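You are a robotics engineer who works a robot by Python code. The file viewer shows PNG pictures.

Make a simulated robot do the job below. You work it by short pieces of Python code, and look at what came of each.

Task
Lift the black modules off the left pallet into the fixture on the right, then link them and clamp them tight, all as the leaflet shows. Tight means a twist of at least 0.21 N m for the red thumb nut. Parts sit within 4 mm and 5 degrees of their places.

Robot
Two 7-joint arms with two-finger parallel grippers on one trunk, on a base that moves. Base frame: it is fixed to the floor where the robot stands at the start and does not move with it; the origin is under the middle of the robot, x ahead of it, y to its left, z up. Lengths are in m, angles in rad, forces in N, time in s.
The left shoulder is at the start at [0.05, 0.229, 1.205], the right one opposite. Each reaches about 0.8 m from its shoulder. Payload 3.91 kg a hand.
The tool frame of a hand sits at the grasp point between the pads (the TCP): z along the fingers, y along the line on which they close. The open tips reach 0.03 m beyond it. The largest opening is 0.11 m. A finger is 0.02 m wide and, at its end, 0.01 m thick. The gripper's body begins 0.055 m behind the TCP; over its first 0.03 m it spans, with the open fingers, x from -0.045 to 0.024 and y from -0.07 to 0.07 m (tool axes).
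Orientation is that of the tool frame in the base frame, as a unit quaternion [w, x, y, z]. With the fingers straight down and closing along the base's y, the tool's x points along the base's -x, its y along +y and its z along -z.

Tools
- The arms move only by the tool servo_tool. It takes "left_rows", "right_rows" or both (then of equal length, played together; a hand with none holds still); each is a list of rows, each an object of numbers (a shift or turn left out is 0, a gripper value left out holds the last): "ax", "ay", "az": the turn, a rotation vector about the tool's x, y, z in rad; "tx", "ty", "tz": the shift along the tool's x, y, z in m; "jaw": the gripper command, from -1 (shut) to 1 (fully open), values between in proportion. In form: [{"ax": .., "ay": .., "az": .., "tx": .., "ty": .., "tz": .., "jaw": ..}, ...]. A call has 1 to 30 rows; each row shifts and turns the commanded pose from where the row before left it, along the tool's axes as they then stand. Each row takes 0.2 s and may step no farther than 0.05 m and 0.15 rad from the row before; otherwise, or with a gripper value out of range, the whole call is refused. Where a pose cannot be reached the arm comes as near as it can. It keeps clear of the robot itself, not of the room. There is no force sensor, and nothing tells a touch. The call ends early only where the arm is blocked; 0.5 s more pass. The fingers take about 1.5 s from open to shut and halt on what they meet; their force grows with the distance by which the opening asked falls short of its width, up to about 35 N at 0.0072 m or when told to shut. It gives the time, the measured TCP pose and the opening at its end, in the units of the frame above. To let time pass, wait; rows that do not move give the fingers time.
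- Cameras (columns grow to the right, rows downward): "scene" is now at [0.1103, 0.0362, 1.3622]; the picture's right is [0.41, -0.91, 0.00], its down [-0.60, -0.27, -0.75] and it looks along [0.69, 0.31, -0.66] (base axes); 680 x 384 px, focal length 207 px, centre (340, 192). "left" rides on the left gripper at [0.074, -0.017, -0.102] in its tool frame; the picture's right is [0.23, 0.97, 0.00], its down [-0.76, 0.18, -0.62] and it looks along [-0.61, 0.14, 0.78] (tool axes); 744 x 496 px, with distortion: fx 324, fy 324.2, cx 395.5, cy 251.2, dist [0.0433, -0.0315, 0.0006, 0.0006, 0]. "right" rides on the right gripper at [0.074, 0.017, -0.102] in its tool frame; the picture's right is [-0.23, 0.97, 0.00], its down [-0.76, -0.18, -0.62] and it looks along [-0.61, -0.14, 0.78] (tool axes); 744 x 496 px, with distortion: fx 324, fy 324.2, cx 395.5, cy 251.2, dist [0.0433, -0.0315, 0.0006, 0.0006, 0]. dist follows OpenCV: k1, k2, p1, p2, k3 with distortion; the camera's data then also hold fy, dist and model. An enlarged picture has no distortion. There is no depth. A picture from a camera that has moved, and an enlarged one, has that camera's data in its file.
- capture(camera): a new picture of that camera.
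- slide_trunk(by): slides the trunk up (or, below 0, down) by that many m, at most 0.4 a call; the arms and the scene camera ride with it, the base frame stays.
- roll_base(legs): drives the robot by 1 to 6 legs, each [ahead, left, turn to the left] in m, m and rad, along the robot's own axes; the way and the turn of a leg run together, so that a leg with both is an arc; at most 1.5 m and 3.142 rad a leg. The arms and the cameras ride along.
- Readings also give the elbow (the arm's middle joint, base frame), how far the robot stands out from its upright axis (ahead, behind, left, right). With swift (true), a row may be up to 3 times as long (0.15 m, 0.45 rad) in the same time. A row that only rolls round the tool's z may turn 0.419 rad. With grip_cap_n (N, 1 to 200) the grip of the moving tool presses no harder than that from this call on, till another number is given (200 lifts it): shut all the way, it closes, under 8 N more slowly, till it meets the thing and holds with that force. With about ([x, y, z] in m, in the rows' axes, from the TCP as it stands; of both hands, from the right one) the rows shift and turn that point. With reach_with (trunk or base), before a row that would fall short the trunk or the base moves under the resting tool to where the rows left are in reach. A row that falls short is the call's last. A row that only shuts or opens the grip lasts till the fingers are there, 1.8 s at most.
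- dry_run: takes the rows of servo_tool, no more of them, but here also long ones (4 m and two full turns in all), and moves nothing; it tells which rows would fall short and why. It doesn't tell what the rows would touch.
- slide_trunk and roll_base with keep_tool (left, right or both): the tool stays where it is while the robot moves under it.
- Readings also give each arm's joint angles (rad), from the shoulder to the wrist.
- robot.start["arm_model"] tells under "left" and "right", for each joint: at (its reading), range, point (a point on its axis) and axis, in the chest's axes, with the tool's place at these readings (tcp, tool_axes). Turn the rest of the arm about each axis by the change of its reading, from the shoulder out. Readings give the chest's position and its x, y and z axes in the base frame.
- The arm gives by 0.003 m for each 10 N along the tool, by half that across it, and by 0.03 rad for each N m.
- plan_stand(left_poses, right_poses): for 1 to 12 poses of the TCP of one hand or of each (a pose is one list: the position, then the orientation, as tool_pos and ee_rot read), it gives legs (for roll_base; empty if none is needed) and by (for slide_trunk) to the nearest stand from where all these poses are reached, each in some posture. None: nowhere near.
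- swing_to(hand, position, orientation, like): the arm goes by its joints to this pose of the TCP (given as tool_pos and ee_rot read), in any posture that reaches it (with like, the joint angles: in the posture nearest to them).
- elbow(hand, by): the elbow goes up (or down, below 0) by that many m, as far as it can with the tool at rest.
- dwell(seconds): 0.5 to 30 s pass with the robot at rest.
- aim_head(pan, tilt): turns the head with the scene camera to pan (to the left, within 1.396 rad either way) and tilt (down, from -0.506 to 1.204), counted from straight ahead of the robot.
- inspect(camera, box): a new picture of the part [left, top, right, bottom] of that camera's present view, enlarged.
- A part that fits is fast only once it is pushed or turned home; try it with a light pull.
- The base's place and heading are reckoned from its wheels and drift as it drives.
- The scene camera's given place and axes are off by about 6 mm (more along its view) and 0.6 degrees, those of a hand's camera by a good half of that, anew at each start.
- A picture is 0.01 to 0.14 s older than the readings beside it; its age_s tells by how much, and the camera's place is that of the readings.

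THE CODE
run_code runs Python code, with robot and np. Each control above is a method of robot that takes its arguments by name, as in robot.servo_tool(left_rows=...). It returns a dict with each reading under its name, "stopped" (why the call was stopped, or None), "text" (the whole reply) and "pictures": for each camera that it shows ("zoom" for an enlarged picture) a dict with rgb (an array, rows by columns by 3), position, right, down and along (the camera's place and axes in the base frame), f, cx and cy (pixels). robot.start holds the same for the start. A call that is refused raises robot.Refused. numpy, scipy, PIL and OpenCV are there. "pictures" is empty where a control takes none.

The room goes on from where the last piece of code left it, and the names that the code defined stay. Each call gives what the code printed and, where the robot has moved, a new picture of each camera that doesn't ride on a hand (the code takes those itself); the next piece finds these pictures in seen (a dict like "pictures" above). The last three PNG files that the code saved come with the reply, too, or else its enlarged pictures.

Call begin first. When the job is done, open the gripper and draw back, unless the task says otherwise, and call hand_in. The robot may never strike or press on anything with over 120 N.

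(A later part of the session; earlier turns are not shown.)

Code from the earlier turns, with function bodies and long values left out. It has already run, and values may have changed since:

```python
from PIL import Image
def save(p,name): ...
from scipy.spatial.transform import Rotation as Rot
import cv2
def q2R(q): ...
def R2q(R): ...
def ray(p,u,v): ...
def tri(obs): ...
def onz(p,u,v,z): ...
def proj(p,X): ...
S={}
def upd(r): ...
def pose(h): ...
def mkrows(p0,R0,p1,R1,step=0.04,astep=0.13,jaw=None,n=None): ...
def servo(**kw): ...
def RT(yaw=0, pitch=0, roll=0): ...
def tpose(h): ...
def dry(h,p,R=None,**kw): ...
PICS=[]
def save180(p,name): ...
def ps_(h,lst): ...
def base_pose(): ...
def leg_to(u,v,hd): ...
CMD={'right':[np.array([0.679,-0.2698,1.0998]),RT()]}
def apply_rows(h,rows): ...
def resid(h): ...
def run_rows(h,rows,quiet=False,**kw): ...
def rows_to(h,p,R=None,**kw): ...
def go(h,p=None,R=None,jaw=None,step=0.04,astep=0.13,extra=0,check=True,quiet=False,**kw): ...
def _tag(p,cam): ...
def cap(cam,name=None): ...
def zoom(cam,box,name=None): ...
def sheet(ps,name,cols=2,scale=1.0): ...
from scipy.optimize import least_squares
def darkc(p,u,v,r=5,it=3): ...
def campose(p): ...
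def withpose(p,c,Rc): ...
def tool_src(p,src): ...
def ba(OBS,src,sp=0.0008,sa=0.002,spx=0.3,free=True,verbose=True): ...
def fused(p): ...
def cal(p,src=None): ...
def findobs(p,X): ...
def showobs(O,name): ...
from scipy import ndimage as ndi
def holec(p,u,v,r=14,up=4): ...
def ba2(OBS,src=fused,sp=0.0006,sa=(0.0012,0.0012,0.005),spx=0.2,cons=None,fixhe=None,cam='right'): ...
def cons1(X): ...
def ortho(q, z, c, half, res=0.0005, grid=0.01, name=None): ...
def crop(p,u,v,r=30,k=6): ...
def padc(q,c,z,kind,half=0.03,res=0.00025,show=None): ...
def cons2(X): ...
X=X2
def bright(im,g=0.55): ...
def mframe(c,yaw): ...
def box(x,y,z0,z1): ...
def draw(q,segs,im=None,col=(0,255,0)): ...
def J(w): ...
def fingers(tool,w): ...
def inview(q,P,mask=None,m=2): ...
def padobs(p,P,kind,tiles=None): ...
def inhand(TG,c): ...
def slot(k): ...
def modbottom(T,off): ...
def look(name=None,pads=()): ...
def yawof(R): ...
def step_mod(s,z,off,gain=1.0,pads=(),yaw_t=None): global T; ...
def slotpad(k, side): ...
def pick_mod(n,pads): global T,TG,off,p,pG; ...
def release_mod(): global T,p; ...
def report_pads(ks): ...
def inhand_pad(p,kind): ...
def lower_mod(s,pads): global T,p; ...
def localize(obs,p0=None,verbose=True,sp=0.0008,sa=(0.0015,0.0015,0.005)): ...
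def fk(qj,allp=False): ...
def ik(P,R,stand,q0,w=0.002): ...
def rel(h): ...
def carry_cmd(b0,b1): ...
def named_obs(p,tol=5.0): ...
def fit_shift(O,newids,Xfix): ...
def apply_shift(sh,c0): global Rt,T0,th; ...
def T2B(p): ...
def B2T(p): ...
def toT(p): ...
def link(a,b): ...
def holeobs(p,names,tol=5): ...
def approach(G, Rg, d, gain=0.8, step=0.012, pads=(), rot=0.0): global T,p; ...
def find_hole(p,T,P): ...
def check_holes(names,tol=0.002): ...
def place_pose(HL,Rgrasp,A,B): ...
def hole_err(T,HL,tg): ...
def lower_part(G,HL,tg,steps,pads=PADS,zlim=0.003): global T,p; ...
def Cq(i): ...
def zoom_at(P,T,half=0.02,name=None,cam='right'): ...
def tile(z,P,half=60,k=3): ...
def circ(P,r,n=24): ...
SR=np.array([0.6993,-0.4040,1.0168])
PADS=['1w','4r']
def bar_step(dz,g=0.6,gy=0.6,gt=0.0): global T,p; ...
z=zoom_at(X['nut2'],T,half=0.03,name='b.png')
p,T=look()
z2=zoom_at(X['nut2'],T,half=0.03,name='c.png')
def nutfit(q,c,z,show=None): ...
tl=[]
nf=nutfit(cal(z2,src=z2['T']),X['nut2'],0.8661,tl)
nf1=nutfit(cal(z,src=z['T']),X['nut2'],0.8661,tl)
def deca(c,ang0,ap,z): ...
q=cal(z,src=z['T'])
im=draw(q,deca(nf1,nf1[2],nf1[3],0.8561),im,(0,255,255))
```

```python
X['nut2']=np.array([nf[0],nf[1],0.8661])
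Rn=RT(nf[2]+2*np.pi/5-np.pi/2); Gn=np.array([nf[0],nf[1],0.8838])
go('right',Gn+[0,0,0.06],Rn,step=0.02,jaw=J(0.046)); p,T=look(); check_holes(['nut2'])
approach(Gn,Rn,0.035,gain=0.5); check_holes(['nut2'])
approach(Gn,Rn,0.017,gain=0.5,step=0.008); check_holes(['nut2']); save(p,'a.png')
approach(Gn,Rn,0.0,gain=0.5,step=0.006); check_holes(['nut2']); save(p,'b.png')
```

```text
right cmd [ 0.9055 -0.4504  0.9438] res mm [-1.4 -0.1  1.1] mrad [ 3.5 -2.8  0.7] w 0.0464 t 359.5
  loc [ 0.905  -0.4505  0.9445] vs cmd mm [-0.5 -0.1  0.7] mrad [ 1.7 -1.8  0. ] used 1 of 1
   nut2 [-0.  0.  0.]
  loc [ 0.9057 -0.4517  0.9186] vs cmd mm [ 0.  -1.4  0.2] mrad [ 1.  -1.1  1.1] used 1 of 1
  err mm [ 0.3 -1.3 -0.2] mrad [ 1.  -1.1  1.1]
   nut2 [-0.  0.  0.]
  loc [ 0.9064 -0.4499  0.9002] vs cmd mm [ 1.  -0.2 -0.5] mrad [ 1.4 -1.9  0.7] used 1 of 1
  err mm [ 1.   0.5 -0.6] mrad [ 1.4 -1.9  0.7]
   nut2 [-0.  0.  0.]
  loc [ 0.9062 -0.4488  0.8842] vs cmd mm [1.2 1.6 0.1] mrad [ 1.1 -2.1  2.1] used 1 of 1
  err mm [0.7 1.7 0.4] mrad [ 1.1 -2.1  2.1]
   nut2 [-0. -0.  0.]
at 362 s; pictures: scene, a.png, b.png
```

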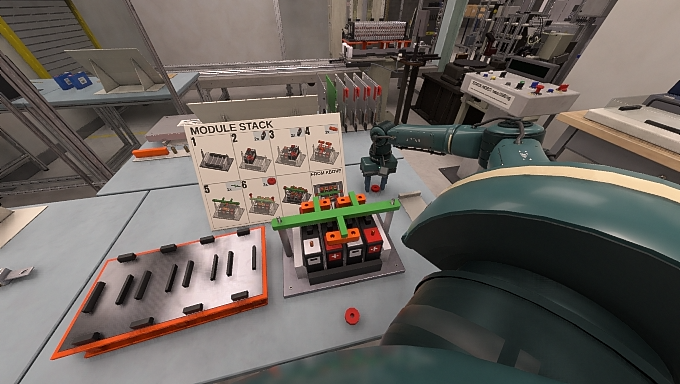

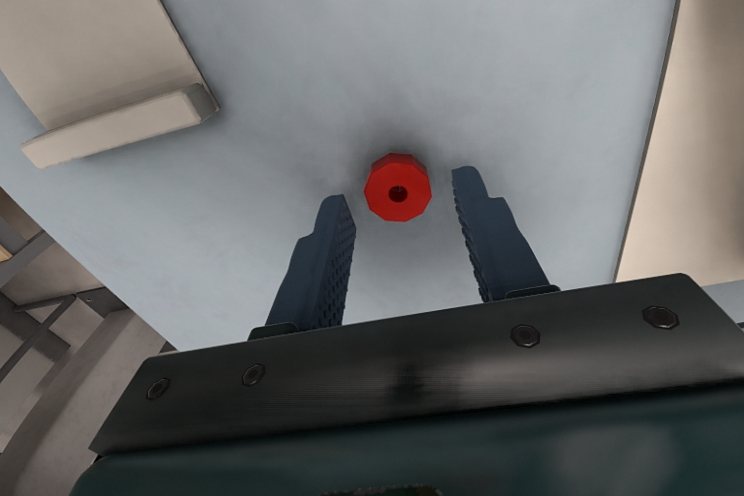

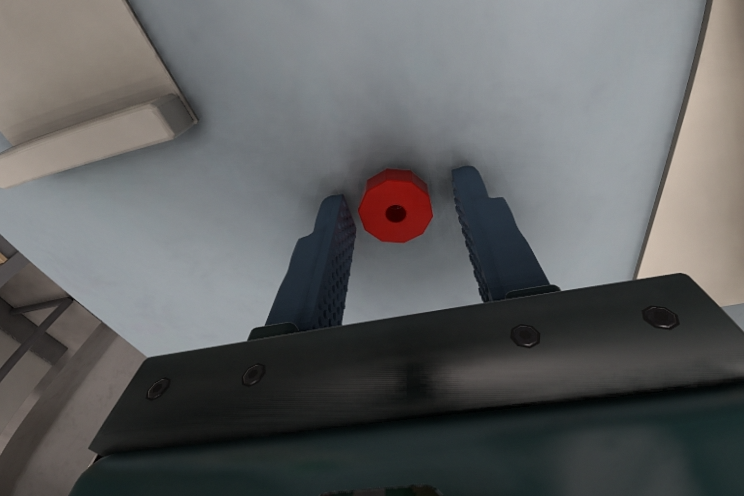

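```python
go('right',CMD['right'][0]+[-0.0004,-0.001,0],quiet=True)
run_rows('right',[dict(jaw=-1),{},{}],grip_cap_n=20); print(S['right_grip_width'])
LM=['FL','FR','BL','BR','nut1']
pG,TG=look()
zn=zoom('right',[335,170,459,253],'a.png')
def nut_inhand(zn,h0=0.018):
    out=[]
    for h in(h0-0.003,h0+0.003):
        q=cal(zn,src=(np.zeros(3),RT(0))); out.append(nutfit(q,np.zeros(2),-h))
    return out
o=nut_inhand(zn); print(o); print('tool z above nut top',TG[0][2]-0.8661)
go('right',CMD['right'][0]+[0,0,0.05],step=0.012)
zn2=zoom('right',[335,170,459,253],'b.png'); print(nut_inhand(zn2))
```

```text
right cmd [ 0.9046 -0.4513  0.8841] res mm [0.8 2.  1.1] mrad [ 5.  -5.2  5. ] w 0.0311 t 364.4
0.0311
  loc [ 0.905  -0.4503  0.8846] vs cmd mm [0.4 1.  0.5] mrad [ 2.6 -2.5  2.5] used 0 of 0
pic 229 right zoom a.png
[array([-0.002 ,  0.0011, -0.312 ,  0.0147]), array([ 0.0018,  0.0003, -0.3118,  0.0155])]
tool z above nut top 0.01848869033014222
right cmd [ 0.9046 -0.4513  0.9341] res mm [ 0.1  2.3 -0.6] mrad [ 5.4 -3.3  3.1] w 0.0311 t 365.9
pic 230 right zoom b.png
[array([-0.002 ,  0.0011, -0.3136,  0.0147]), array([ 0.0017,  0.0004, -0.3135,  0.0155])]
at 366 s; pictures: scene, a.png, b.png
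```

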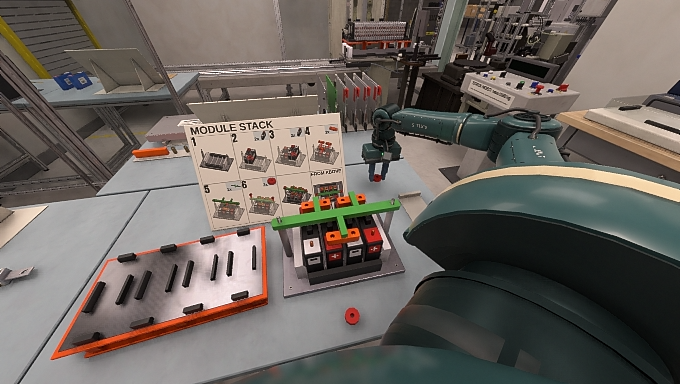

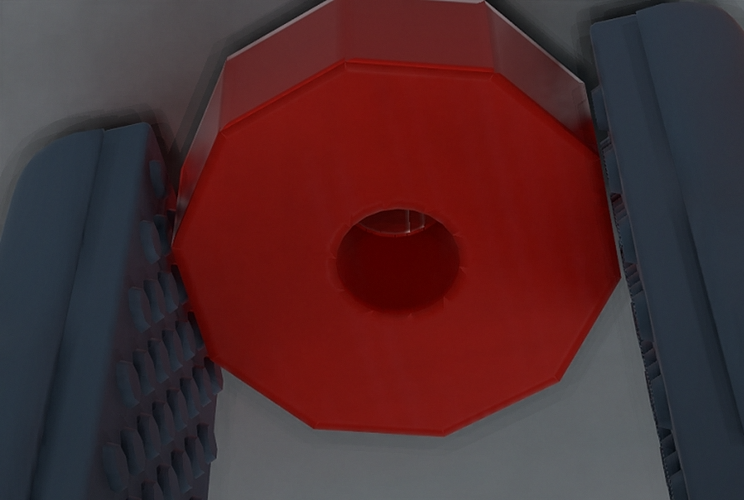

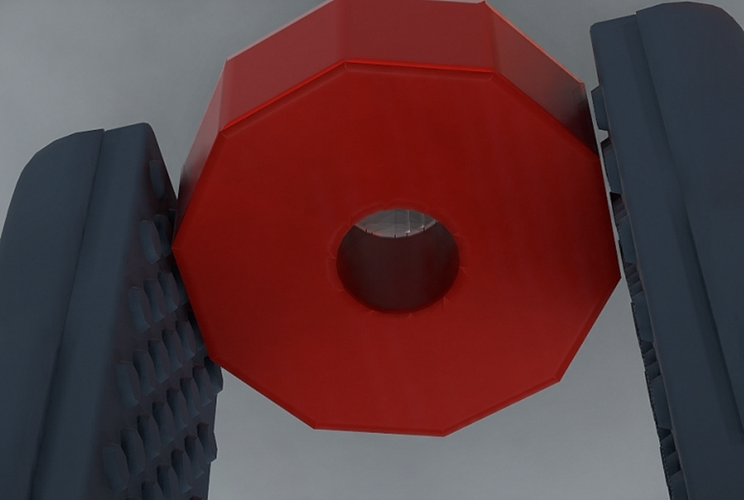

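```python
NH=np.array([-0.0002,0.00065,0.0185])
HL=np.array([NH]); 
Y0=0.62
go('right',[0.84,-0.47,1.0],step=0.03)
go('right',[0.76,-0.44,1.095],RT(0.2),step=0.03)
Rg=RT(Y0); tgt=np.array([SR[0],SR[1],1.0168+0.0185]); G=tgt-Rg@NH; print(G)
go('right',G+[0,0,0.03],Rg,step=0.02); print(S['right_joint angles'])
PADS=['1w','4r']
p,T=look('a.png',pads=PADS); print(np.round(hole_err(T,HL,(tgt,))*1e3,1))
z=zoom('right',[335,110,475,250]); q=cal(z,src=T)
Image.fromarray(draw(q,circ(SR,0.003)+circ(SR-[0,0,0.017],0.004),bright(z['rgb'],0.8),(0,0,255))).save('b.png')
z2=zoom('scene',[365,165,425,220],'c.png')
```

```text
right cmd [ 0.84 -0.47  1.  ] res mm [ 0.1  1.3 -1.4] mrad [ 5.4 -3.3  3.1] w 0.0311 t 367.2
right cmd [ 0.76  -0.44   1.095] res mm [1.3 0.3 0.7] mrad [ 6.  -0.7 -1.5] w 0.0311 t 368.7
[ 0.6995 -0.4046  1.0538]
right cmd [ 0.6995 -0.4046  1.0838] res mm [ 2.4  0.6 -0.9] mrad [ 0.2 -2.   2.7] w 0.0311 t 369.9
[1.283, 1.796, -1.054, 2.306, -1.365, 1.702, -2.676]
pic 231 right a.png
  loc [ 0.7015 -0.405   1.0831] vs cmd mm [ 2.  -0.4 -0.7] mrad [ 0.6 -0.4  1.7] used 4 of 5
[[ 2.  -0.3 29.3]]
pic 233 scene zoom c.png
at 370 s; pictures: scene, a.png, b.png, c.png
```

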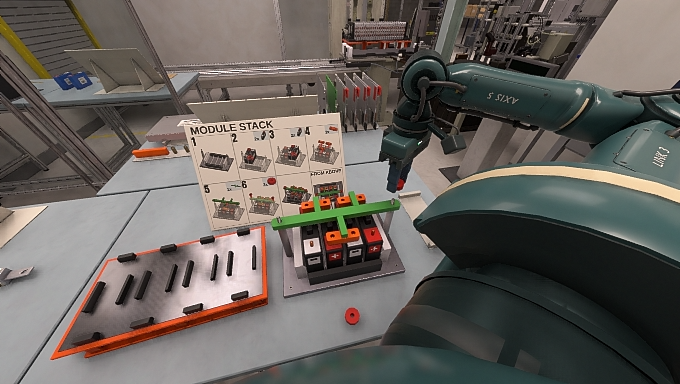

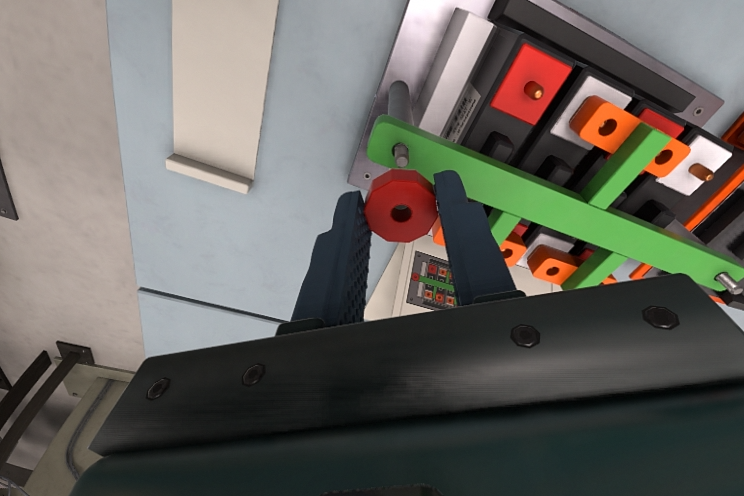

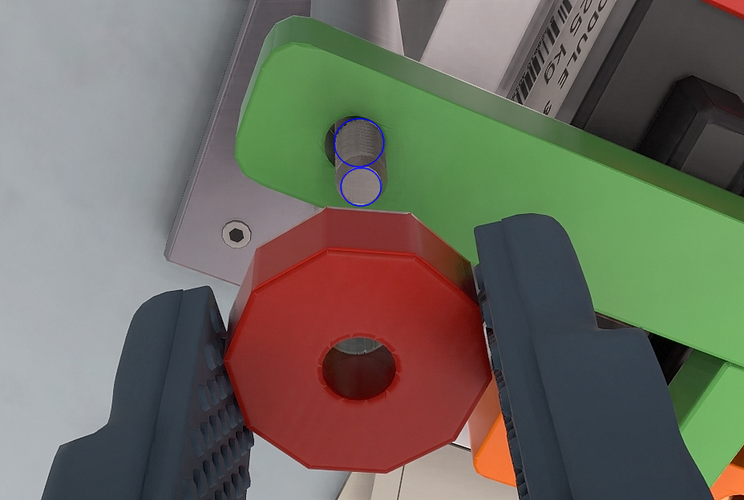

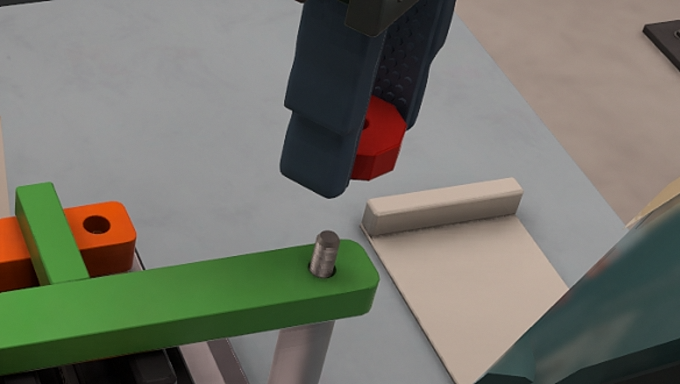

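```python
lower_part(G,HL,(tgt,),[(0.012,0.8),(0.004,0.5)],pads=PADS,zlim=0.0015)
for i in range(4):
    E=hole_err(T,HL,(tgt,))
    if np.abs(E[0,:2]).max()<0.0005: break
    lower_part(G,HL,(tgt,),[(0.003,0.5)],pads=PADS,zlim=0.0015)
save(p,'a.png'); z2=zoom('scene',[365,175,425,220],'c.png')
```

```text
loc [ 0.6978 -0.405   1.0644] vs cmd mm [-0.2 -0.6 -1.4] mrad [ 0.3 -0.1 -1.1] used 3 of 4
 dz 0.012 holes mm [[-1.8, -0.4, 10.6]] read [-1.1 -0.3 -2.5]
  loc [ 0.6983 -0.4049  1.0562] vs cmd mm [-0.5 -0.7 -1.6] mrad [1.1 0.6 0.3] used 3 of 4
 dz 0.004 holes mm [[-1.2, -0.2, 2.4]] read [-1.3  0.5 -2.9]
  loc [ 0.6985 -0.4051  1.0556] vs cmd mm [-0.9 -1.  -1.2] mrad [ 1.1  0.2 -0.1] used 3 of 4
 dz 0.003 holes mm [[-1.0, -0.4, 1.8]] read [-1.1  0.4 -1.2]
  loc [ 0.699  -0.4048  1.0555] vs cmd mm [-0.9 -0.9 -1.3] mrad [ 1.  -0.2 -0.1] used 3 of 4
 dz 0.003 holes mm [[-0.5, -0.1, 1.7]] read [-1.3  1.6 -1.7]
pic 238 scene zoom c.png
at 373 s; pictures: scene, a.png, c.png
```

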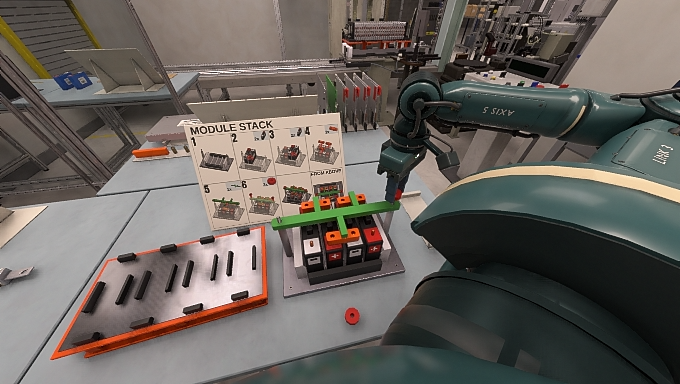

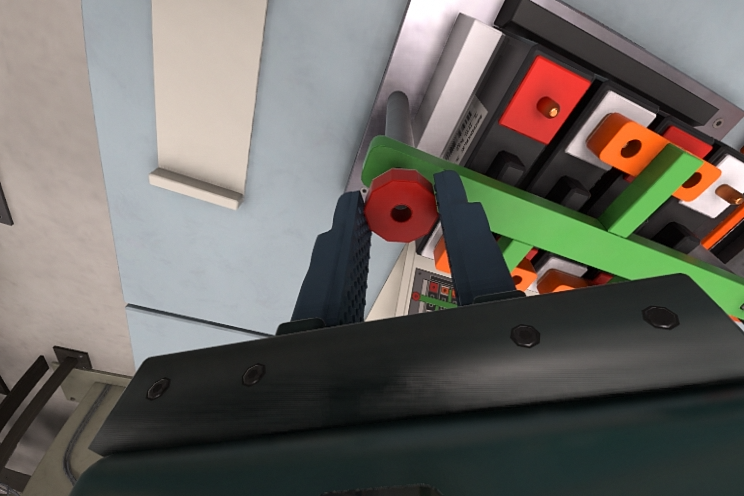

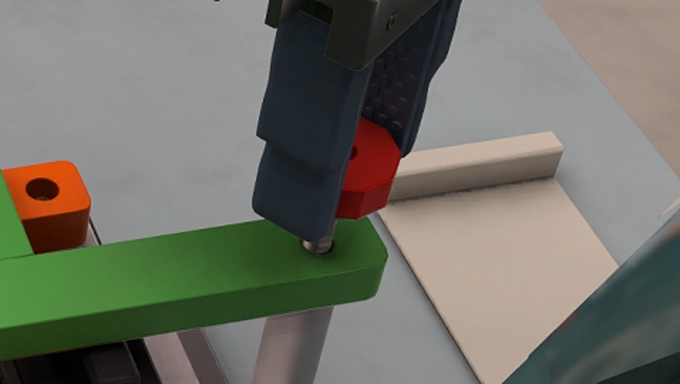

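```python
for dz in(0.001,-0.001,-0.003,-0.005,-0.007,-0.009,-0.011,-0.013):
    if not lower_part(G,HL,(tgt,),[(dz,0.1)],pads=PADS,zlim=0.0006): break
save(p,'a.png'); z2=zoom('scene',[365,175,425,220],'c.png'); zn2=zoom('right',[335,170,459,253],'b.png'); print(nut_inhand(zn2))
```

```text
loc [ 0.6996 -0.4041  1.0541] vs cmd mm [-0.4 -0.3 -0.7] mrad [ 1.5 -0.8  0.3] used 3 of 4
 dz 0.001 holes mm [[0.1, 0.5, 0.3]] read [-0.8  0.7 -1.1]
  loc [ 0.6998 -0.4044  1.0526] vs cmd mm [-0.2 -0.5 -0.2] mrad [ 0.8 -0.2  0.5] used 3 of 4
 dz -0.001 holes mm [[0.3, 0.3, -1.2]] read [-1.2 -0.  -1.3]
  loc [ 0.6999 -0.4041  1.0502] vs cmd mm [-0.1 -0.1 -0.6] mrad [ 1.4 -0.2  0.4] used 3 of 3
 dz -0.003 holes mm [[0.4, 0.6, -3.6]] read [-0.2  0.8 -2.7]
  loc [ 0.7    -0.4037  1.0471] vs cmd mm [ 0.1  0.3 -1.7] mrad [2.4 1.  0.3] used 3 of 4
 dz -0.005 holes mm [[0.5, 0.9, -6.6]] read [-0.9  0.8 -0.7]
  loc [ 0.6995 -0.403   1.0461] vs cmd mm [-0.4  1.1 -0.7] mrad [ 0.4 -0.3 -0.9] used 2 of 4
 dz -0.007 holes mm [[0.0, 1.6, -7.7]] read [-0.3  0.8 -0.1]
  loc [ 0.7    -0.4045  1.0458] vs cmd mm [ 0.1 -0.2  1. ] mrad [ 2.1 -0.5  0.5] used 2 of 4
 dz -0.009 holes mm [[0.5, 0.2, -8.0]] read [-1.4  1.4 -0.2]
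  held up
pic 245 scene zoom c.png
pic 246 right zoom b.png
[array([-0.002 ,  0.0011, -0.3137,  0.0147]), array([ 0.0017,  0.0004, -0.3134,  0.0155])]
at 376 s; pictures: scene, a.png, c.png, b.png
```

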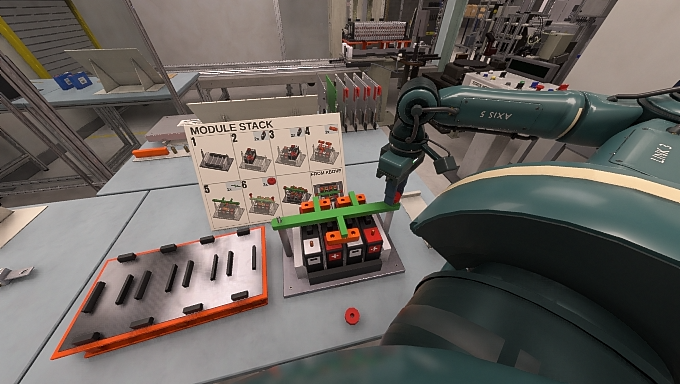

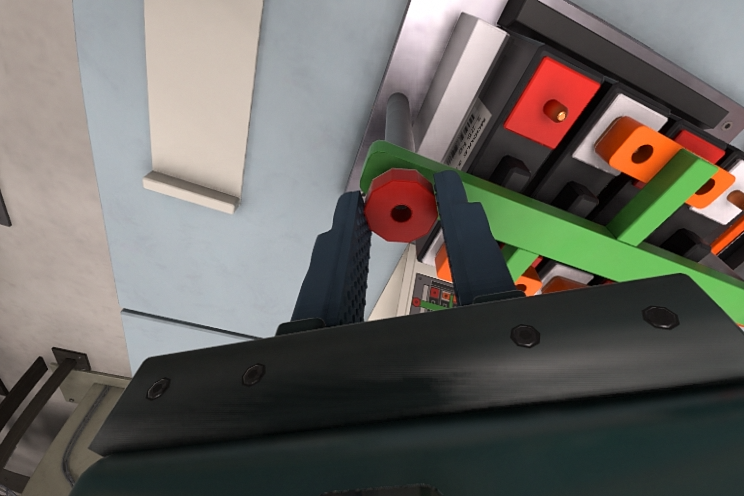

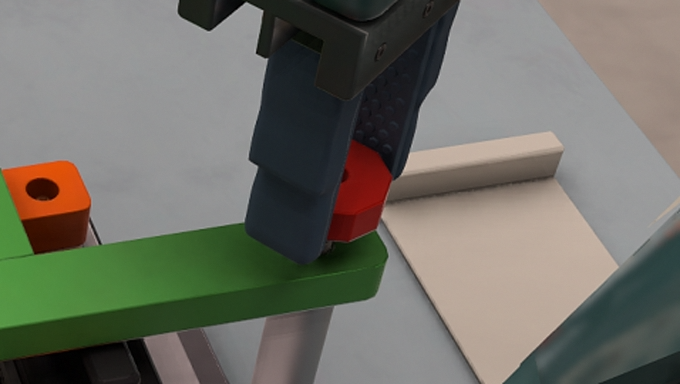

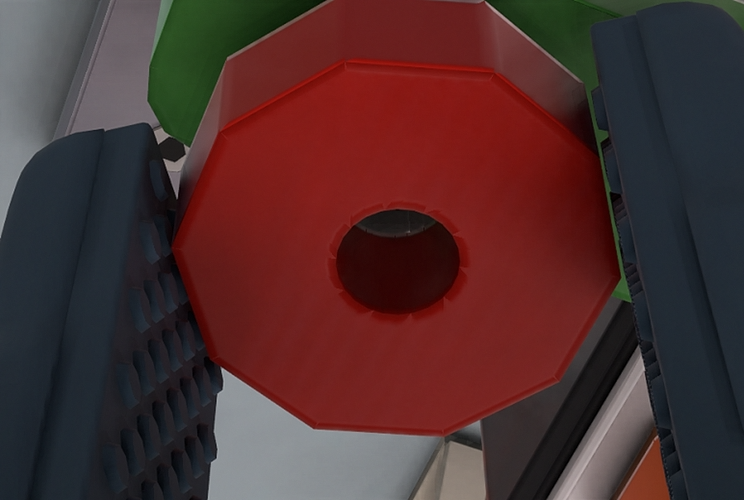

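```python
X['fA']=np.array([0.6470,-0.2485,0.9852]);X['fB']=np.array([0.6462,-0.2946,0.9852])
LM=['FL','FR','BL','BR','nut1']
def turn(a,dz=0.0,per=0.314,**kw):
    n=max(1,int(np.ceil(abs(a)/per-1e-6)))
    if abs(a/n)>0.15 and dz!=0:
        rows=[]
        for i in range(n):
            rows.append(dict(az=a/n))
            if i%2==1 or i==n-1: rows.append(dict(tz=dz/int(np.ceil(n/2))))
    else: rows=[dict(az=a/n,tz=dz/n) if dz else dict(az=a/n) for i in range(n)]
    return run_rows('right',rows,**kw)
def nut_state(tag=''):
    global p,T
    p,T=look(pads=PADS)
    zn=zoom('right',[330,160,470,253]); zn['T']=T
    o=nutfit(cal(zn,src=(np.zeros(3),RT(0))),np.zeros(2),-NH[2])
    lag=Rot.from_matrix(CMD['right'][1].T@T[1]).as_rotvec()[2]
    print(f"  {tag} toolz {T[0][2]:.4f} cmdz {CMD['right'][0][2]:.4f} readz {tpose('right')[0][2]:.4f} nut-in-hand {np.round(o[:2]*1e3,2)} ang {np.degrees((o[2]+np.pi/5)%(np.pi/5))-18:.1f} ap {o[3]*1e3:.2f} lag {lag*1e3:.1f} j7 {S['right_joint angles'][6]} w {S['right_grip_width']}")
    return zn
go('right',CMD['right'][0]+[-0.0003,0,-0.001],quiet=True); Z=[nut_state('start')]
for i in range(4):
    r=turn(2*np.pi/5,0.0003)
    if r.get('bad'): break
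    Z.append(nut_state(i))
sheet(Z,'a.png',cols=3,scale=0.6); save(p,'b.png'); z2=zoom('scene',[365,175,425,220],'c.png')
```

```text
loc [ 0.6991 -0.4052  1.0445] vs cmd mm [-0.5 -1.   0.7] mrad [ 1.8 -1.2  0.8] used 2 of 4
  start toolz 1.0445 cmdz 1.0438 readz 1.0437 nut-in-hand [0.14 0.66] ang 0.1 ap 15.16 lag -0.8 j7 -2.679 w 0.0311
right cmd [ 0.6996 -0.4043  1.0435] res mm [-0.3 -0.8 -1.2] mrad [-3.1 -5.2  1.7] w 0.0311 t 378.4
  loc [ 0.6985 -0.4042  1.0431] vs cmd mm [-1.   0.1 -0.4] mrad [-1.6 -1.8  7. ] used 2 of 2
  0 toolz 1.0431 cmdz 1.0435 readz 1.0423 nut-in-hand [0.17 0.58] ang 0.3 ap 15.15 lag -7.0 j7 -1.421 w 0.0311
right cmd [ 0.6996 -0.4043  1.0432] res mm [-1.1 -0.8 -4.1] mrad [ 0.  -0.   0.7] w 0.0311 t 380.3
  loc [ 0.6991 -0.4045  1.0411] vs cmd mm [-0.4 -0.2 -2.1] mrad [-0.   0.7 -3. ] used 4 of 4
  1 toolz 1.0411 cmdz 1.0432 readz 1.0391 nut-in-hand [0.08 0.56] ang 0.4 ap 15.12 lag 3.0 j7 -0.171 w 0.0311
right cmd [ 0.6996 -0.4043  1.0429] res mm [-0.3  0.1 -2.7] mrad [ 1.9 -0.4  0.9] w 0.0311 t 382.0
  loc [ 0.6991 -0.4046  1.0417] vs cmd mm [-0.5 -0.3 -1.2] mrad [-0.1 -1.1  2. ] used 1 of 2
  2 toolz 1.0417 cmdz 1.0429 readz 1.0402 nut-in-hand [0.25 0.59] ang 0.4 ap 15.11 lag -2.0 j7 1.087 w 0.0311
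right cmd [ 0.6996 -0.4043  1.0426] res mm [-0.4 -0.3 -2.2] mrad [-0.2 -2.8 -2.8] w 0.0312 t 383.9
  loc [ 0.6994 -0.4048  1.042 ] vs cmd mm [-0.2 -0.5 -0.6] mrad [ 0.7 -1.4  1.5] used 3 of 3
  3 toolz 1.0420 cmdz 1.0426 readz 1.0404 nut-in-hand [0.21 0.61] ang -0.1 ap 15.22 lag -1.5 j7 2.34 w 0.0312
pic 257 scene zoom c.png
at 384 s; pictures: scene, a.png, b.png, c.png
```

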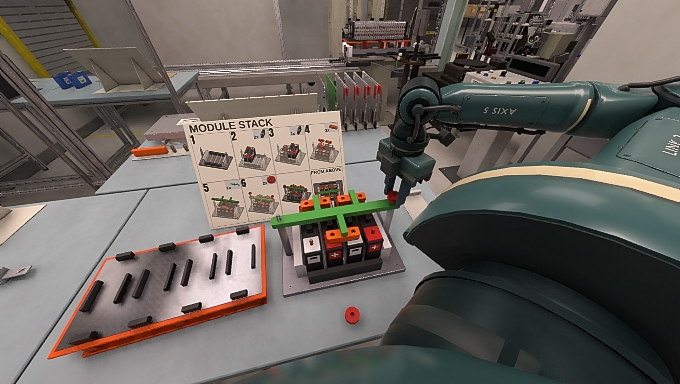

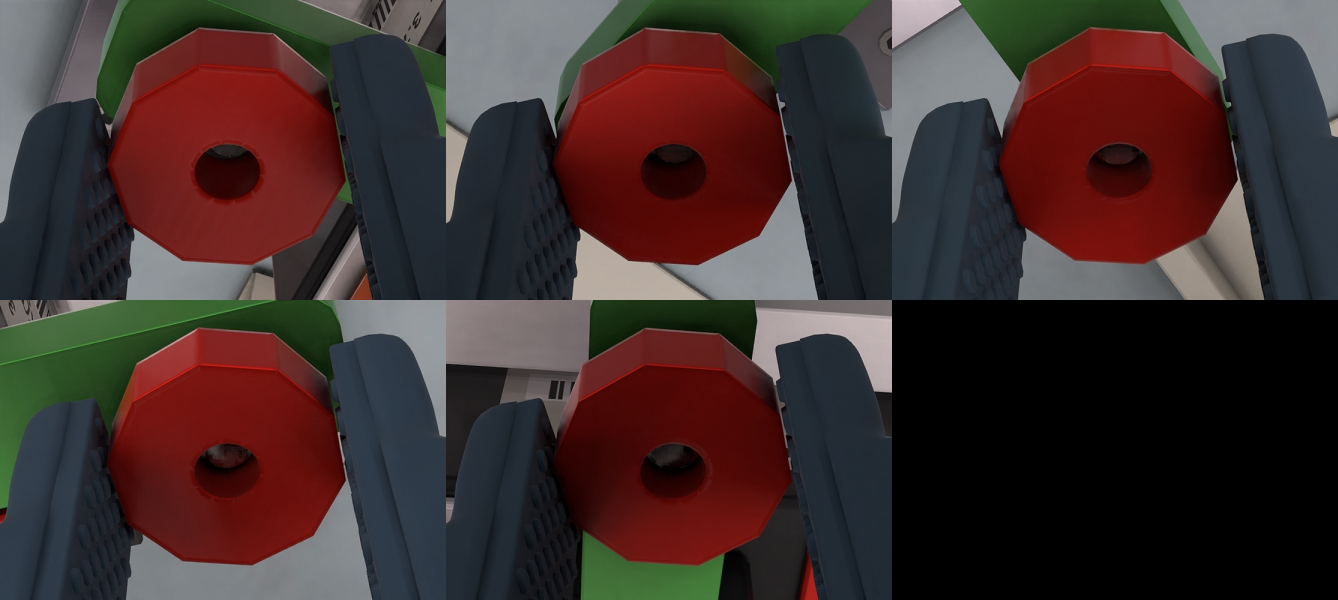

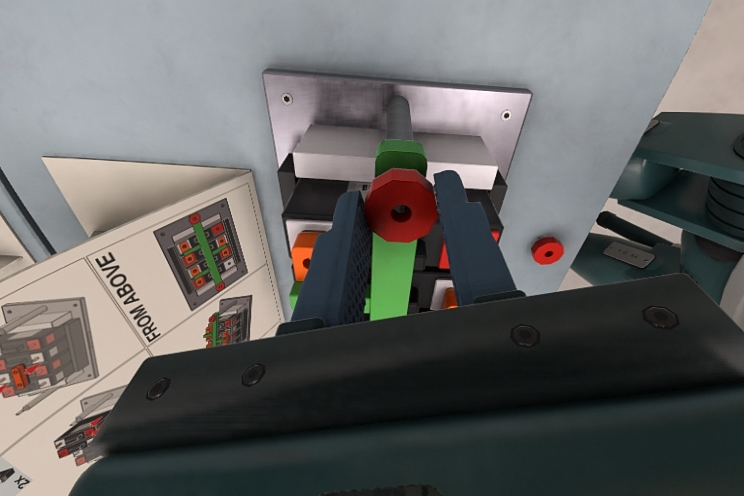

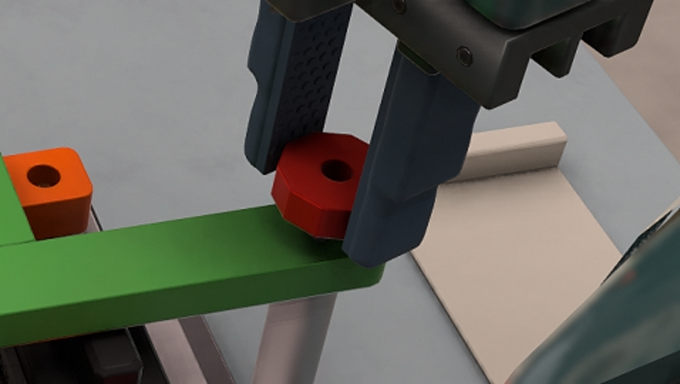

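```python
LM=['FR','BR','nut1']
for d in(-0.002,-0.002,0.004,0.002,0.001,-0.003):
    go('right',CMD['right'][0]+[0,0,d],quiet=True); zn=nut_state(d)
```

```text
loc [ 0.6996 -0.4047  1.0406] vs cmd mm [ 0.1 -0.5 -0. ] mrad [ 2.  -0.5 -1.2] used 3 of 3
  -0.002 toolz 1.0406 cmdz 1.0406 readz 1.0394 nut-in-hand [0.36 0.64] ang -0.1 ap 15.20 lag 1.2 j7 2.339 w 0.0312
  loc [ 0.6993 -0.4045  1.0402] vs cmd mm [-0.3 -0.2  1.6] mrad [ 1.5 -0.4 -1.1] used 3 of 3
  -0.002 toolz 1.0402 cmdz 1.0386 readz 1.0394 nut-in-hand [0.31 0.66] ang -0.3 ap 15.19 lag 1.1 j7 2.339 w 0.0311
  loc [ 0.6993 -0.4046  1.0405] vs cmd mm [-0.3 -0.3 -2.1] mrad [ 2.1 -0.6 -0.9] used 3 of 3
  0.004 toolz 1.0405 cmdz 1.0426 readz 1.0394 nut-in-hand [0.32 0.66] ang -0.2 ap 15.19 lag 0.9 j7 2.339 w 0.0311
  loc [ 0.6992 -0.4045  1.0405] vs cmd mm [-0.3 -0.3 -4.1] mrad [ 2.  -0.5 -0.5] used 3 of 3
  0.002 toolz 1.0405 cmdz 1.0446 readz 1.0394 nut-in-hand [0.31 0.66] ang -0.3 ap 15.19 lag 0.5 j7 2.34 w 0.0311
  loc [ 0.699  -0.4046  1.0451] vs cmd mm [-0.6 -0.4 -0.5] mrad [ 1.5 -1.9 -0.2] used 3 of 3
  0.001 toolz 1.0451 cmdz 1.0456 readz 1.0454 nut-in-hand [0.31 0.66] ang -0.2 ap 15.20 lag 0.2 j7 2.34 w 0.0311
  loc [ 0.6989 -0.4047  1.0438] vs cmd mm [-0.6 -0.5  1.2] mrad [ 1.7 -1.  -0.4] used 3 of 3
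  -0.003 toolz 1.0438 cmdz 1.0426 readz 1.0425 nut-in-hand [0.3  0.67] ang -0.3 ap 15.20 lag 0.4 j7 2.339 w 0.0311
at 386 s; pictures: scene, 903_zoom.png, 907_zoom.png, 911_zoom.png
```

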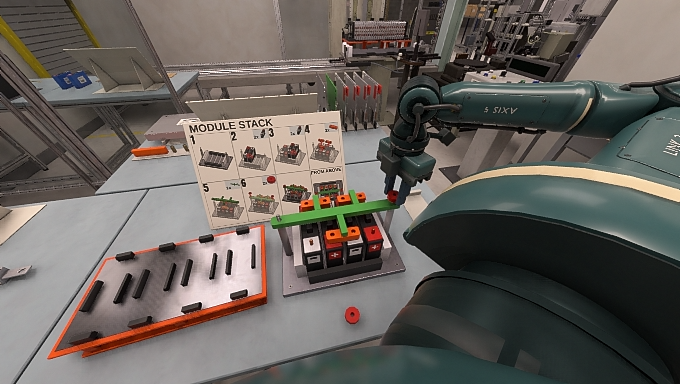

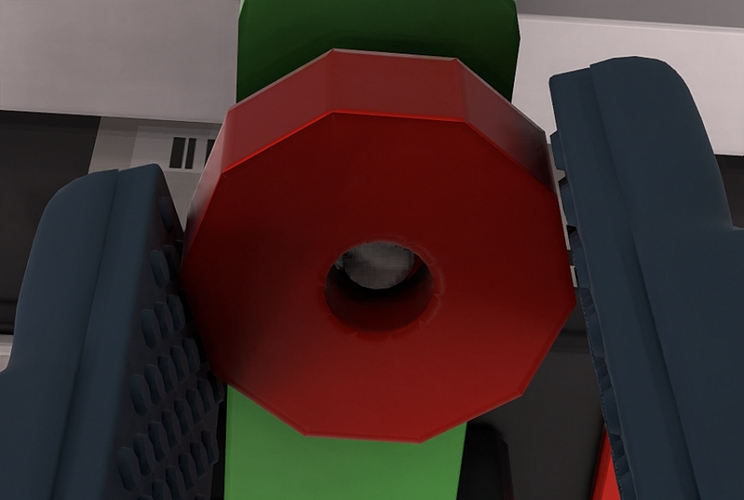

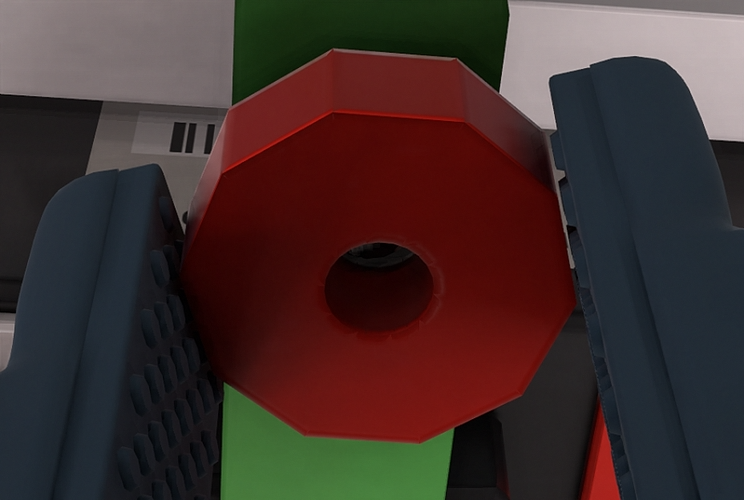

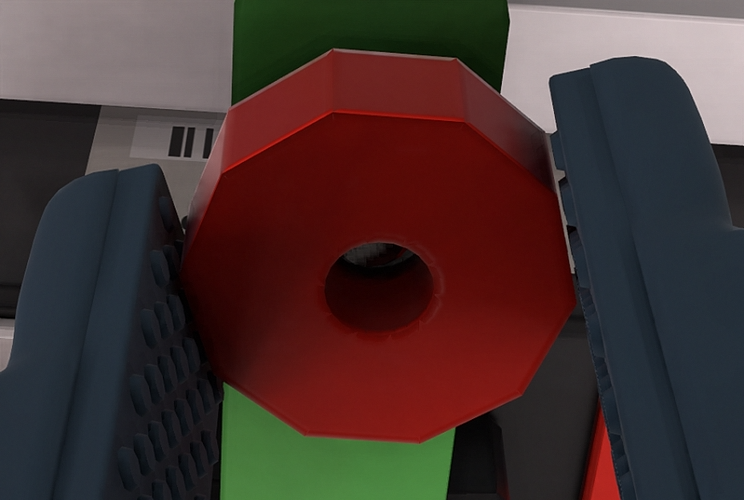

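```python
ZZ=[q_ for q_ in PICS if q_['cam']=='right' and 'dist' not in q_ and q_['id']>=246]
def holeview(zn):
    q=cal(zn,src=(np.zeros(3),RT(0)))
    im=ortho(q,-NH[2],(0.0002,0.0006),0.006,res=0.00004,grid=0).astype(float)
    im=(255*np.clip(im/110,0,1)**0.6).astype(np.uint8)
    for k in range(-5,6): cv2.line(im,(0,150+25*k),(12,150+25*k),(0,255,0),1)
    cv2.putText(im,str(zn['id']),(20,14),0,0.5,(0,255,0),1); return im
sheet([holeview(z_) for z_ in ZZ],'a.png',cols=4)
```

```text
at 386 s; pictures: a.png
```

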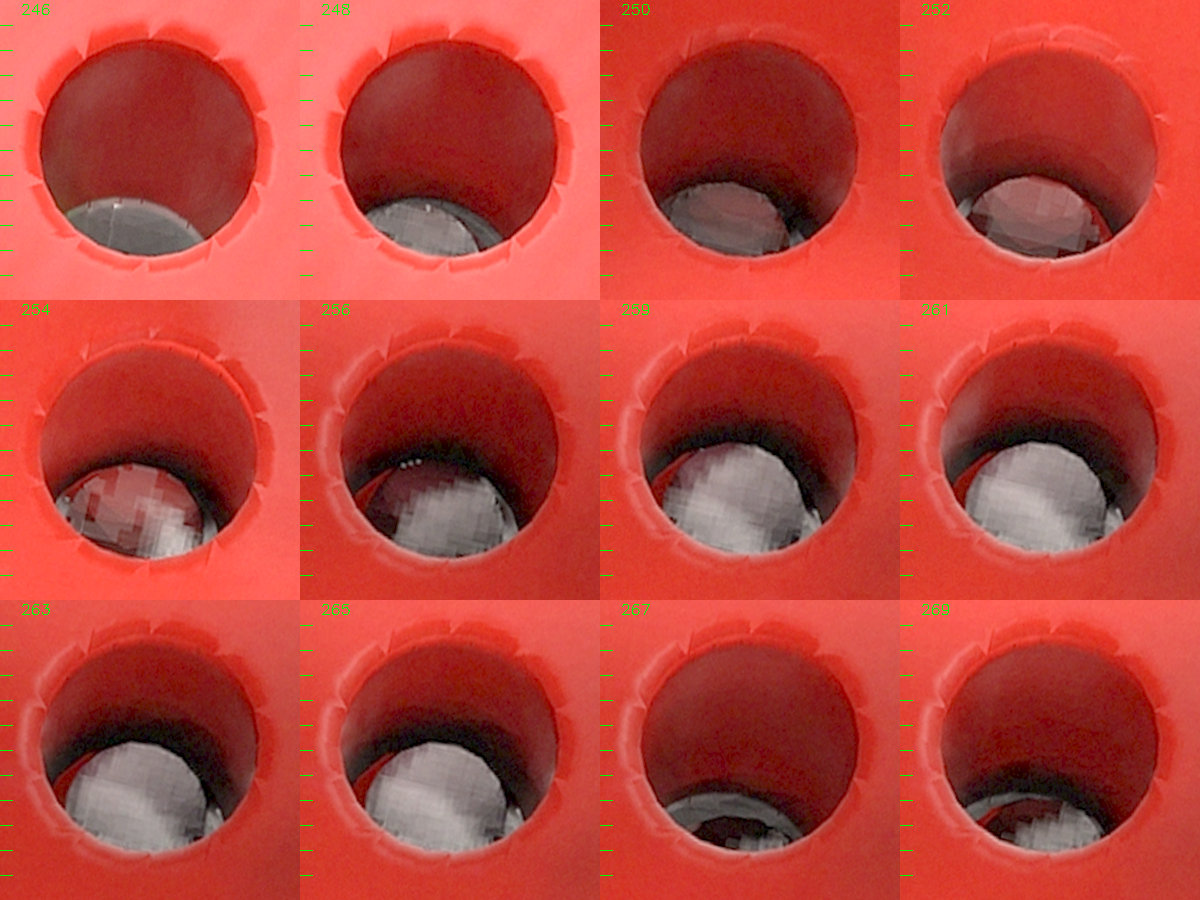

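```python
LM=['FL','FR','BL','BR','nut1']
Z=[]
turn(-4*np.pi/5,0.002); Z.append(nut_state('back1'))
turn(-4*np.pi/5,0.0022); Z.append(nut_state('back2'))
for i in range(4):
    r=turn(2*np.pi/5,0.0004)
    if r.get('bad'): break
    Z.append(nut_state(i))
sheet([holeview(z_) for z_ in Z],'a.png',cols=3); save(Z[-1],'b.png'); z2=zoom('scene',[365,175,425,220],'c.png')
```

```text
right cmd [ 0.6996 -0.4043  1.0406] res mm [-1.3  0.7 -0.1] mrad [1.8 0.8 0.7] w 0.0302 t 389.4
  loc [ 0.6995 -0.4039  1.0405] vs cmd mm [-0.1  0.4 -0.1] mrad [  0.2   0.4 -15.4] used 3 of 3
  back1 toolz 1.0405 cmdz 1.0406 readz 1.0405 nut-in-hand [-0.21  0.66] ang -14.0 ap 14.97 lag 15.4 j7 -0.169 w 0.0302
right cmd [ 0.6996 -0.4043  1.0384] res mm [-1.2  1.4 -0. ] mrad [ 2.2 -1.8 11.7] w 0.0299 t 392.8
  loc [ 0.6993 -0.4043  1.0379] vs cmd mm [-0.2 -0.  -0.5] mrad [ 1.8 -0.1  2.4] used 2 of 4
  back2 toolz 1.0379 cmdz 1.0384 readz 1.0384 nut-in-hand [0.54 0.56] ang -15.6 ap 15.19 lag -2.4 j7 -2.693 w 0.0299
right cmd [ 0.6996 -0.4043  1.038 ] res mm [-1.2  1.1  0.2] mrad [-3.8 -2.4  5.7] w 0.0299 t 394.7
  loc [ 0.6992 -0.4044  1.0389] vs cmd mm [-0.4 -0.1  0.9] mrad [-2.  -0.9 12.8] used 2 of 2
  0 toolz 1.0389 cmdz 1.0380 readz 1.0382 nut-in-hand [0.5  0.52] ang -15.5 ap 15.20 lag -12.8 j7 -1.431 w 0.0299
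right cmd [ 0.6996 -0.4043  1.0376] res mm [-0.5  0.7 -0. ] mrad [-0.8  1.8  9.2] w 0.0299 t 396.4
  loc [ 0.6992 -0.4045  1.0382] vs cmd mm [-0.4 -0.3  0.6] mrad [-2.6  1.5 19.8] used 3 of 3
  1 toolz 1.0382 cmdz 1.0376 readz 1.0376 nut-in-hand [0.46 0.54] ang -15.7 ap 15.23 lag -19.8 j7 -0.178 w 0.0299
right cmd [ 0.6996 -0.4043  1.0372] res mm [-1.8  0.4 -0.2] mrad [-2.8 -3.5  5.3] w 0.0299 t 398.3
  loc [ 0.6989 -0.4043  1.0377] vs cmd mm [-0.7 -0.   0.5] mrad [-0.7 -2.3  7.1] used 1 of 2
  2 toolz 1.0377 cmdz 1.0372 readz 1.0370 nut-in-hand [0.56 0.54] ang -16.0 ap 15.18 lag -7.1 j7 1.086 w 0.0299
right cmd [ 0.6996 -0.4043  1.0368] res mm [-1.4  0.9 -0. ] mrad [-3.  -2.6  5.4] w 0.0299 t 400.1
  loc [ 0.6991 -0.4042  1.0379] vs cmd mm [-0.5  0.1  1.1] mrad [-1.2 -0.6  9.4] used 3 of 3
  3 toolz 1.0379 cmdz 1.0368 readz 1.0368 nut-in-hand [0.65 0.54] ang -16.2 ap 15.19 lag -9.4 j7 2.34 w 0.0299
pic 282 scene zoom c.png
at 400 s; pictures: scene, a.png, b.png, c.png
```

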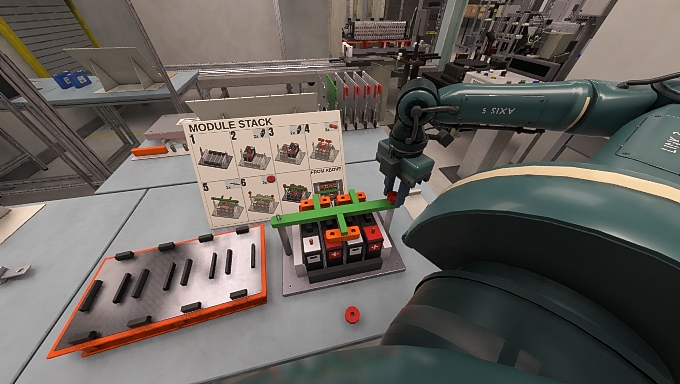

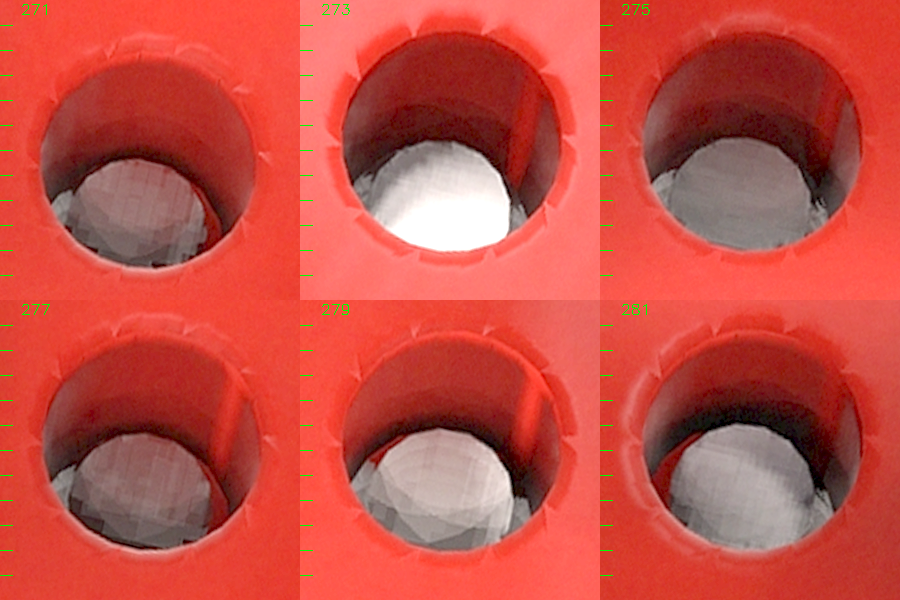

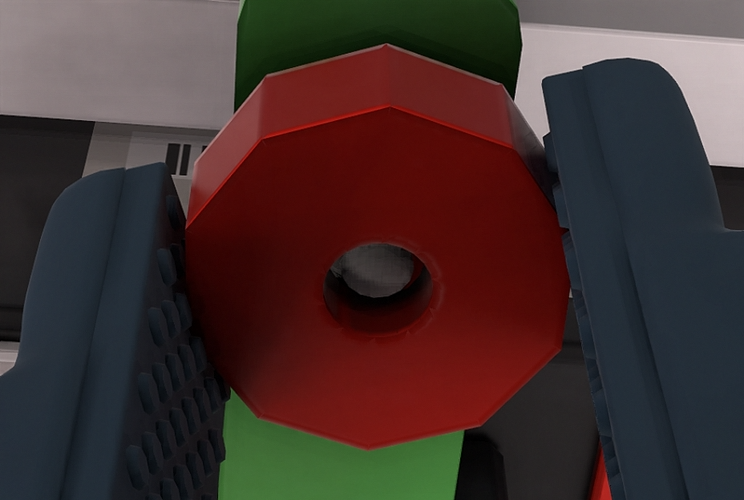

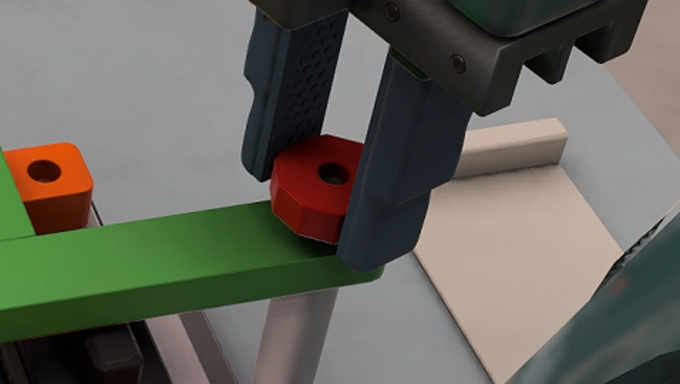

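```python
r=upd(robot.dwell(seconds=0.5))
CMD['left']=list(tpose('left')); print(CMD['left'][0],S['left_joint angles'])
RL=RT(-1.15,1.0); PL=np.array([0.55,0.06,1.05])
print(dry('left',PL,RL))
```

```text
[0.3424 0.2812 1.2001] [2.45, 1.388, -1.857, 2.016, -1.162, 2.019, -2.435]
left hand would fall short: row 8, 10, 11, 12, 13, 14, 15 (row 8: joint 7 at its end (1 is at the shoulder); short by 0.018 m and 0.105 rad; another posture of the arm reaches the last pose; with reach_with the robot looks for a place from which the rows are in reach)
at 401 s; pictures: scene
```

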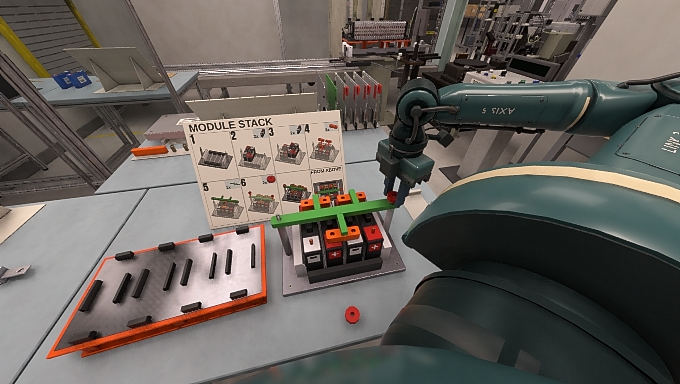

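```python
run_rows('right',[dict(jaw=J(0.042)),{}])
turn(-1.5*np.pi,per=0.4)
zn=nut_state('open'); save(zn,'a.png')
def dry2(h,wps):
    p0,R0=CMD[h]; rows=[]
    for P_,R_ in wps:
        rows+=mkrows(p0,R0,np.array(P_,float),R_,step=0.1,astep=0.3); p0,R0=np.array(P_,float),R_
    return robot.dry_run(**{h+'_rows':rows})['text']
for yw,pt,PL in[(-1.15,1.0,[0.55,0.06,1.05]),(-0.8,1.1,[0.52,0.0,1.05]),(-0.6,1.1,[0.52,-0.02,1.05]),(-0.9,1.2,[0.54,0.03,1.05])]:
    print(yw,pt,dry2('left',[([0.52,0.2,1.15],RT(0.2,1.0)),(PL,RT(yw,pt))]))
```

```text
right cmd [ 0.6996 -0.4043  1.0368] res mm [-2.2  1.9 -1.7] mrad [-3.  -2.6  3.5] w 0.0422 t 401.3
right cmd [ 0.6996 -0.4043  1.0368] res mm [-0.2  1.8 -0.6] mrad [ 1.7 -4.1  7.1] w 0.0422 t 404.2
  loc [ 0.699  -0.4036  1.0366] vs cmd mm [-0.5  0.6 -0.2] mrad [ 1.6 -1.5  3.7] used 0 of 0
  open toolz 1.0366 cmdz 1.0368 readz 1.0362 nut-in-hand [ 1.92 -0.39] ang 2.7 ap 15.35 lag -3.7 j7 -2.37 w 0.0422
-1.15 1.0 left hand would fall short: row 7, 8, 9 (row 7: joint 7 at its end (1 is at the shoulder); short by 0.024 m and 0.209 rad; another posture of the arm reaches the last pose; with reach_with the robot looks for a place from which the rows are in reach)
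-0.8 1.1 left hand would fall short: row 5, 6, 7, 8 (row 5: joint 4 at its end (1 is at the shoulder); short by 0.02 m and 0.087 rad; another posture of the arm reaches the last pose; with reach_with the robot looks for a place from which the rows are in reach)
-0.6 1.1 left hand would fall short: row 5, 6, 7 (row 5: joint 4 at its end (1 is at the shoulder); short by 0.059 m and 0.192 rad; the last pose is in reach with the trunk moved by 0.05 m; with reach_with the robot looks for a place from which the rows are in reach)
-0.9 1.2 every row is in reach
at 404 s; pictures: scene, a.png
```

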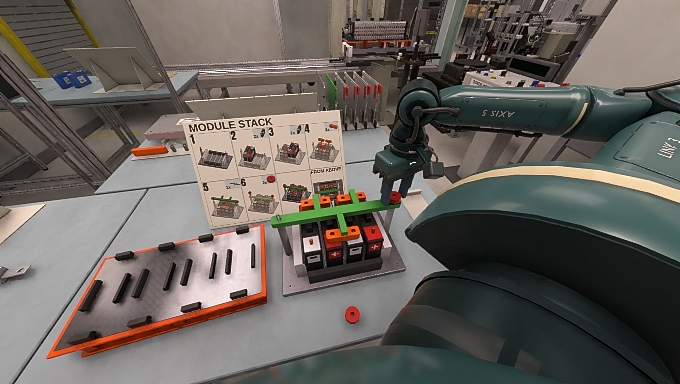

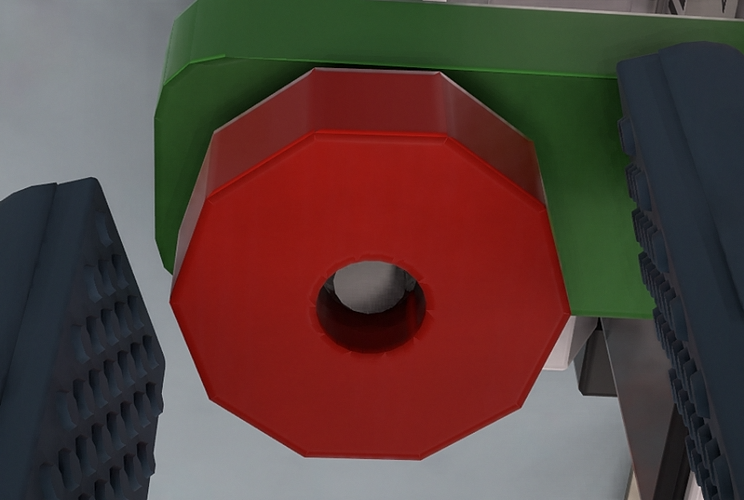

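```python
go('left',[0.52,0.2,1.15],RT(0.2,1.0))
go('left',[0.54,0.03,1.05],RT(-0.9,1.2)); print(B2T(S['left_elbow']))
pl=cap('left','a.png'); print(pl['position'])
u,v=proj(pl,[SR[0],SR[1],1.008])[0]; print(u,v)
zl=zoom('left',[u-45,v-30,u+45,v+30]); save180(zl,'b.png')
```

```text
left cmd [0.52 0.2  1.15] res mm [-1.7 -0.1  1.4] mrad [ 0.4  0.1 -0.5] w 0.1102 t 406.4
left cmd [0.54 0.03 1.05] res mm [-2.6 -1.3 -1.8] mrad [ 1.3 -4.5  0. ] w 0.1102 t 408.6
[0.2344 0.3123 1.2944]
pic 285 left a.png
[0.4492 0.1128 1.0158]
289.29802702645856 123.30698008676517
at 409 s; pictures: scene, a.png, b.png
```

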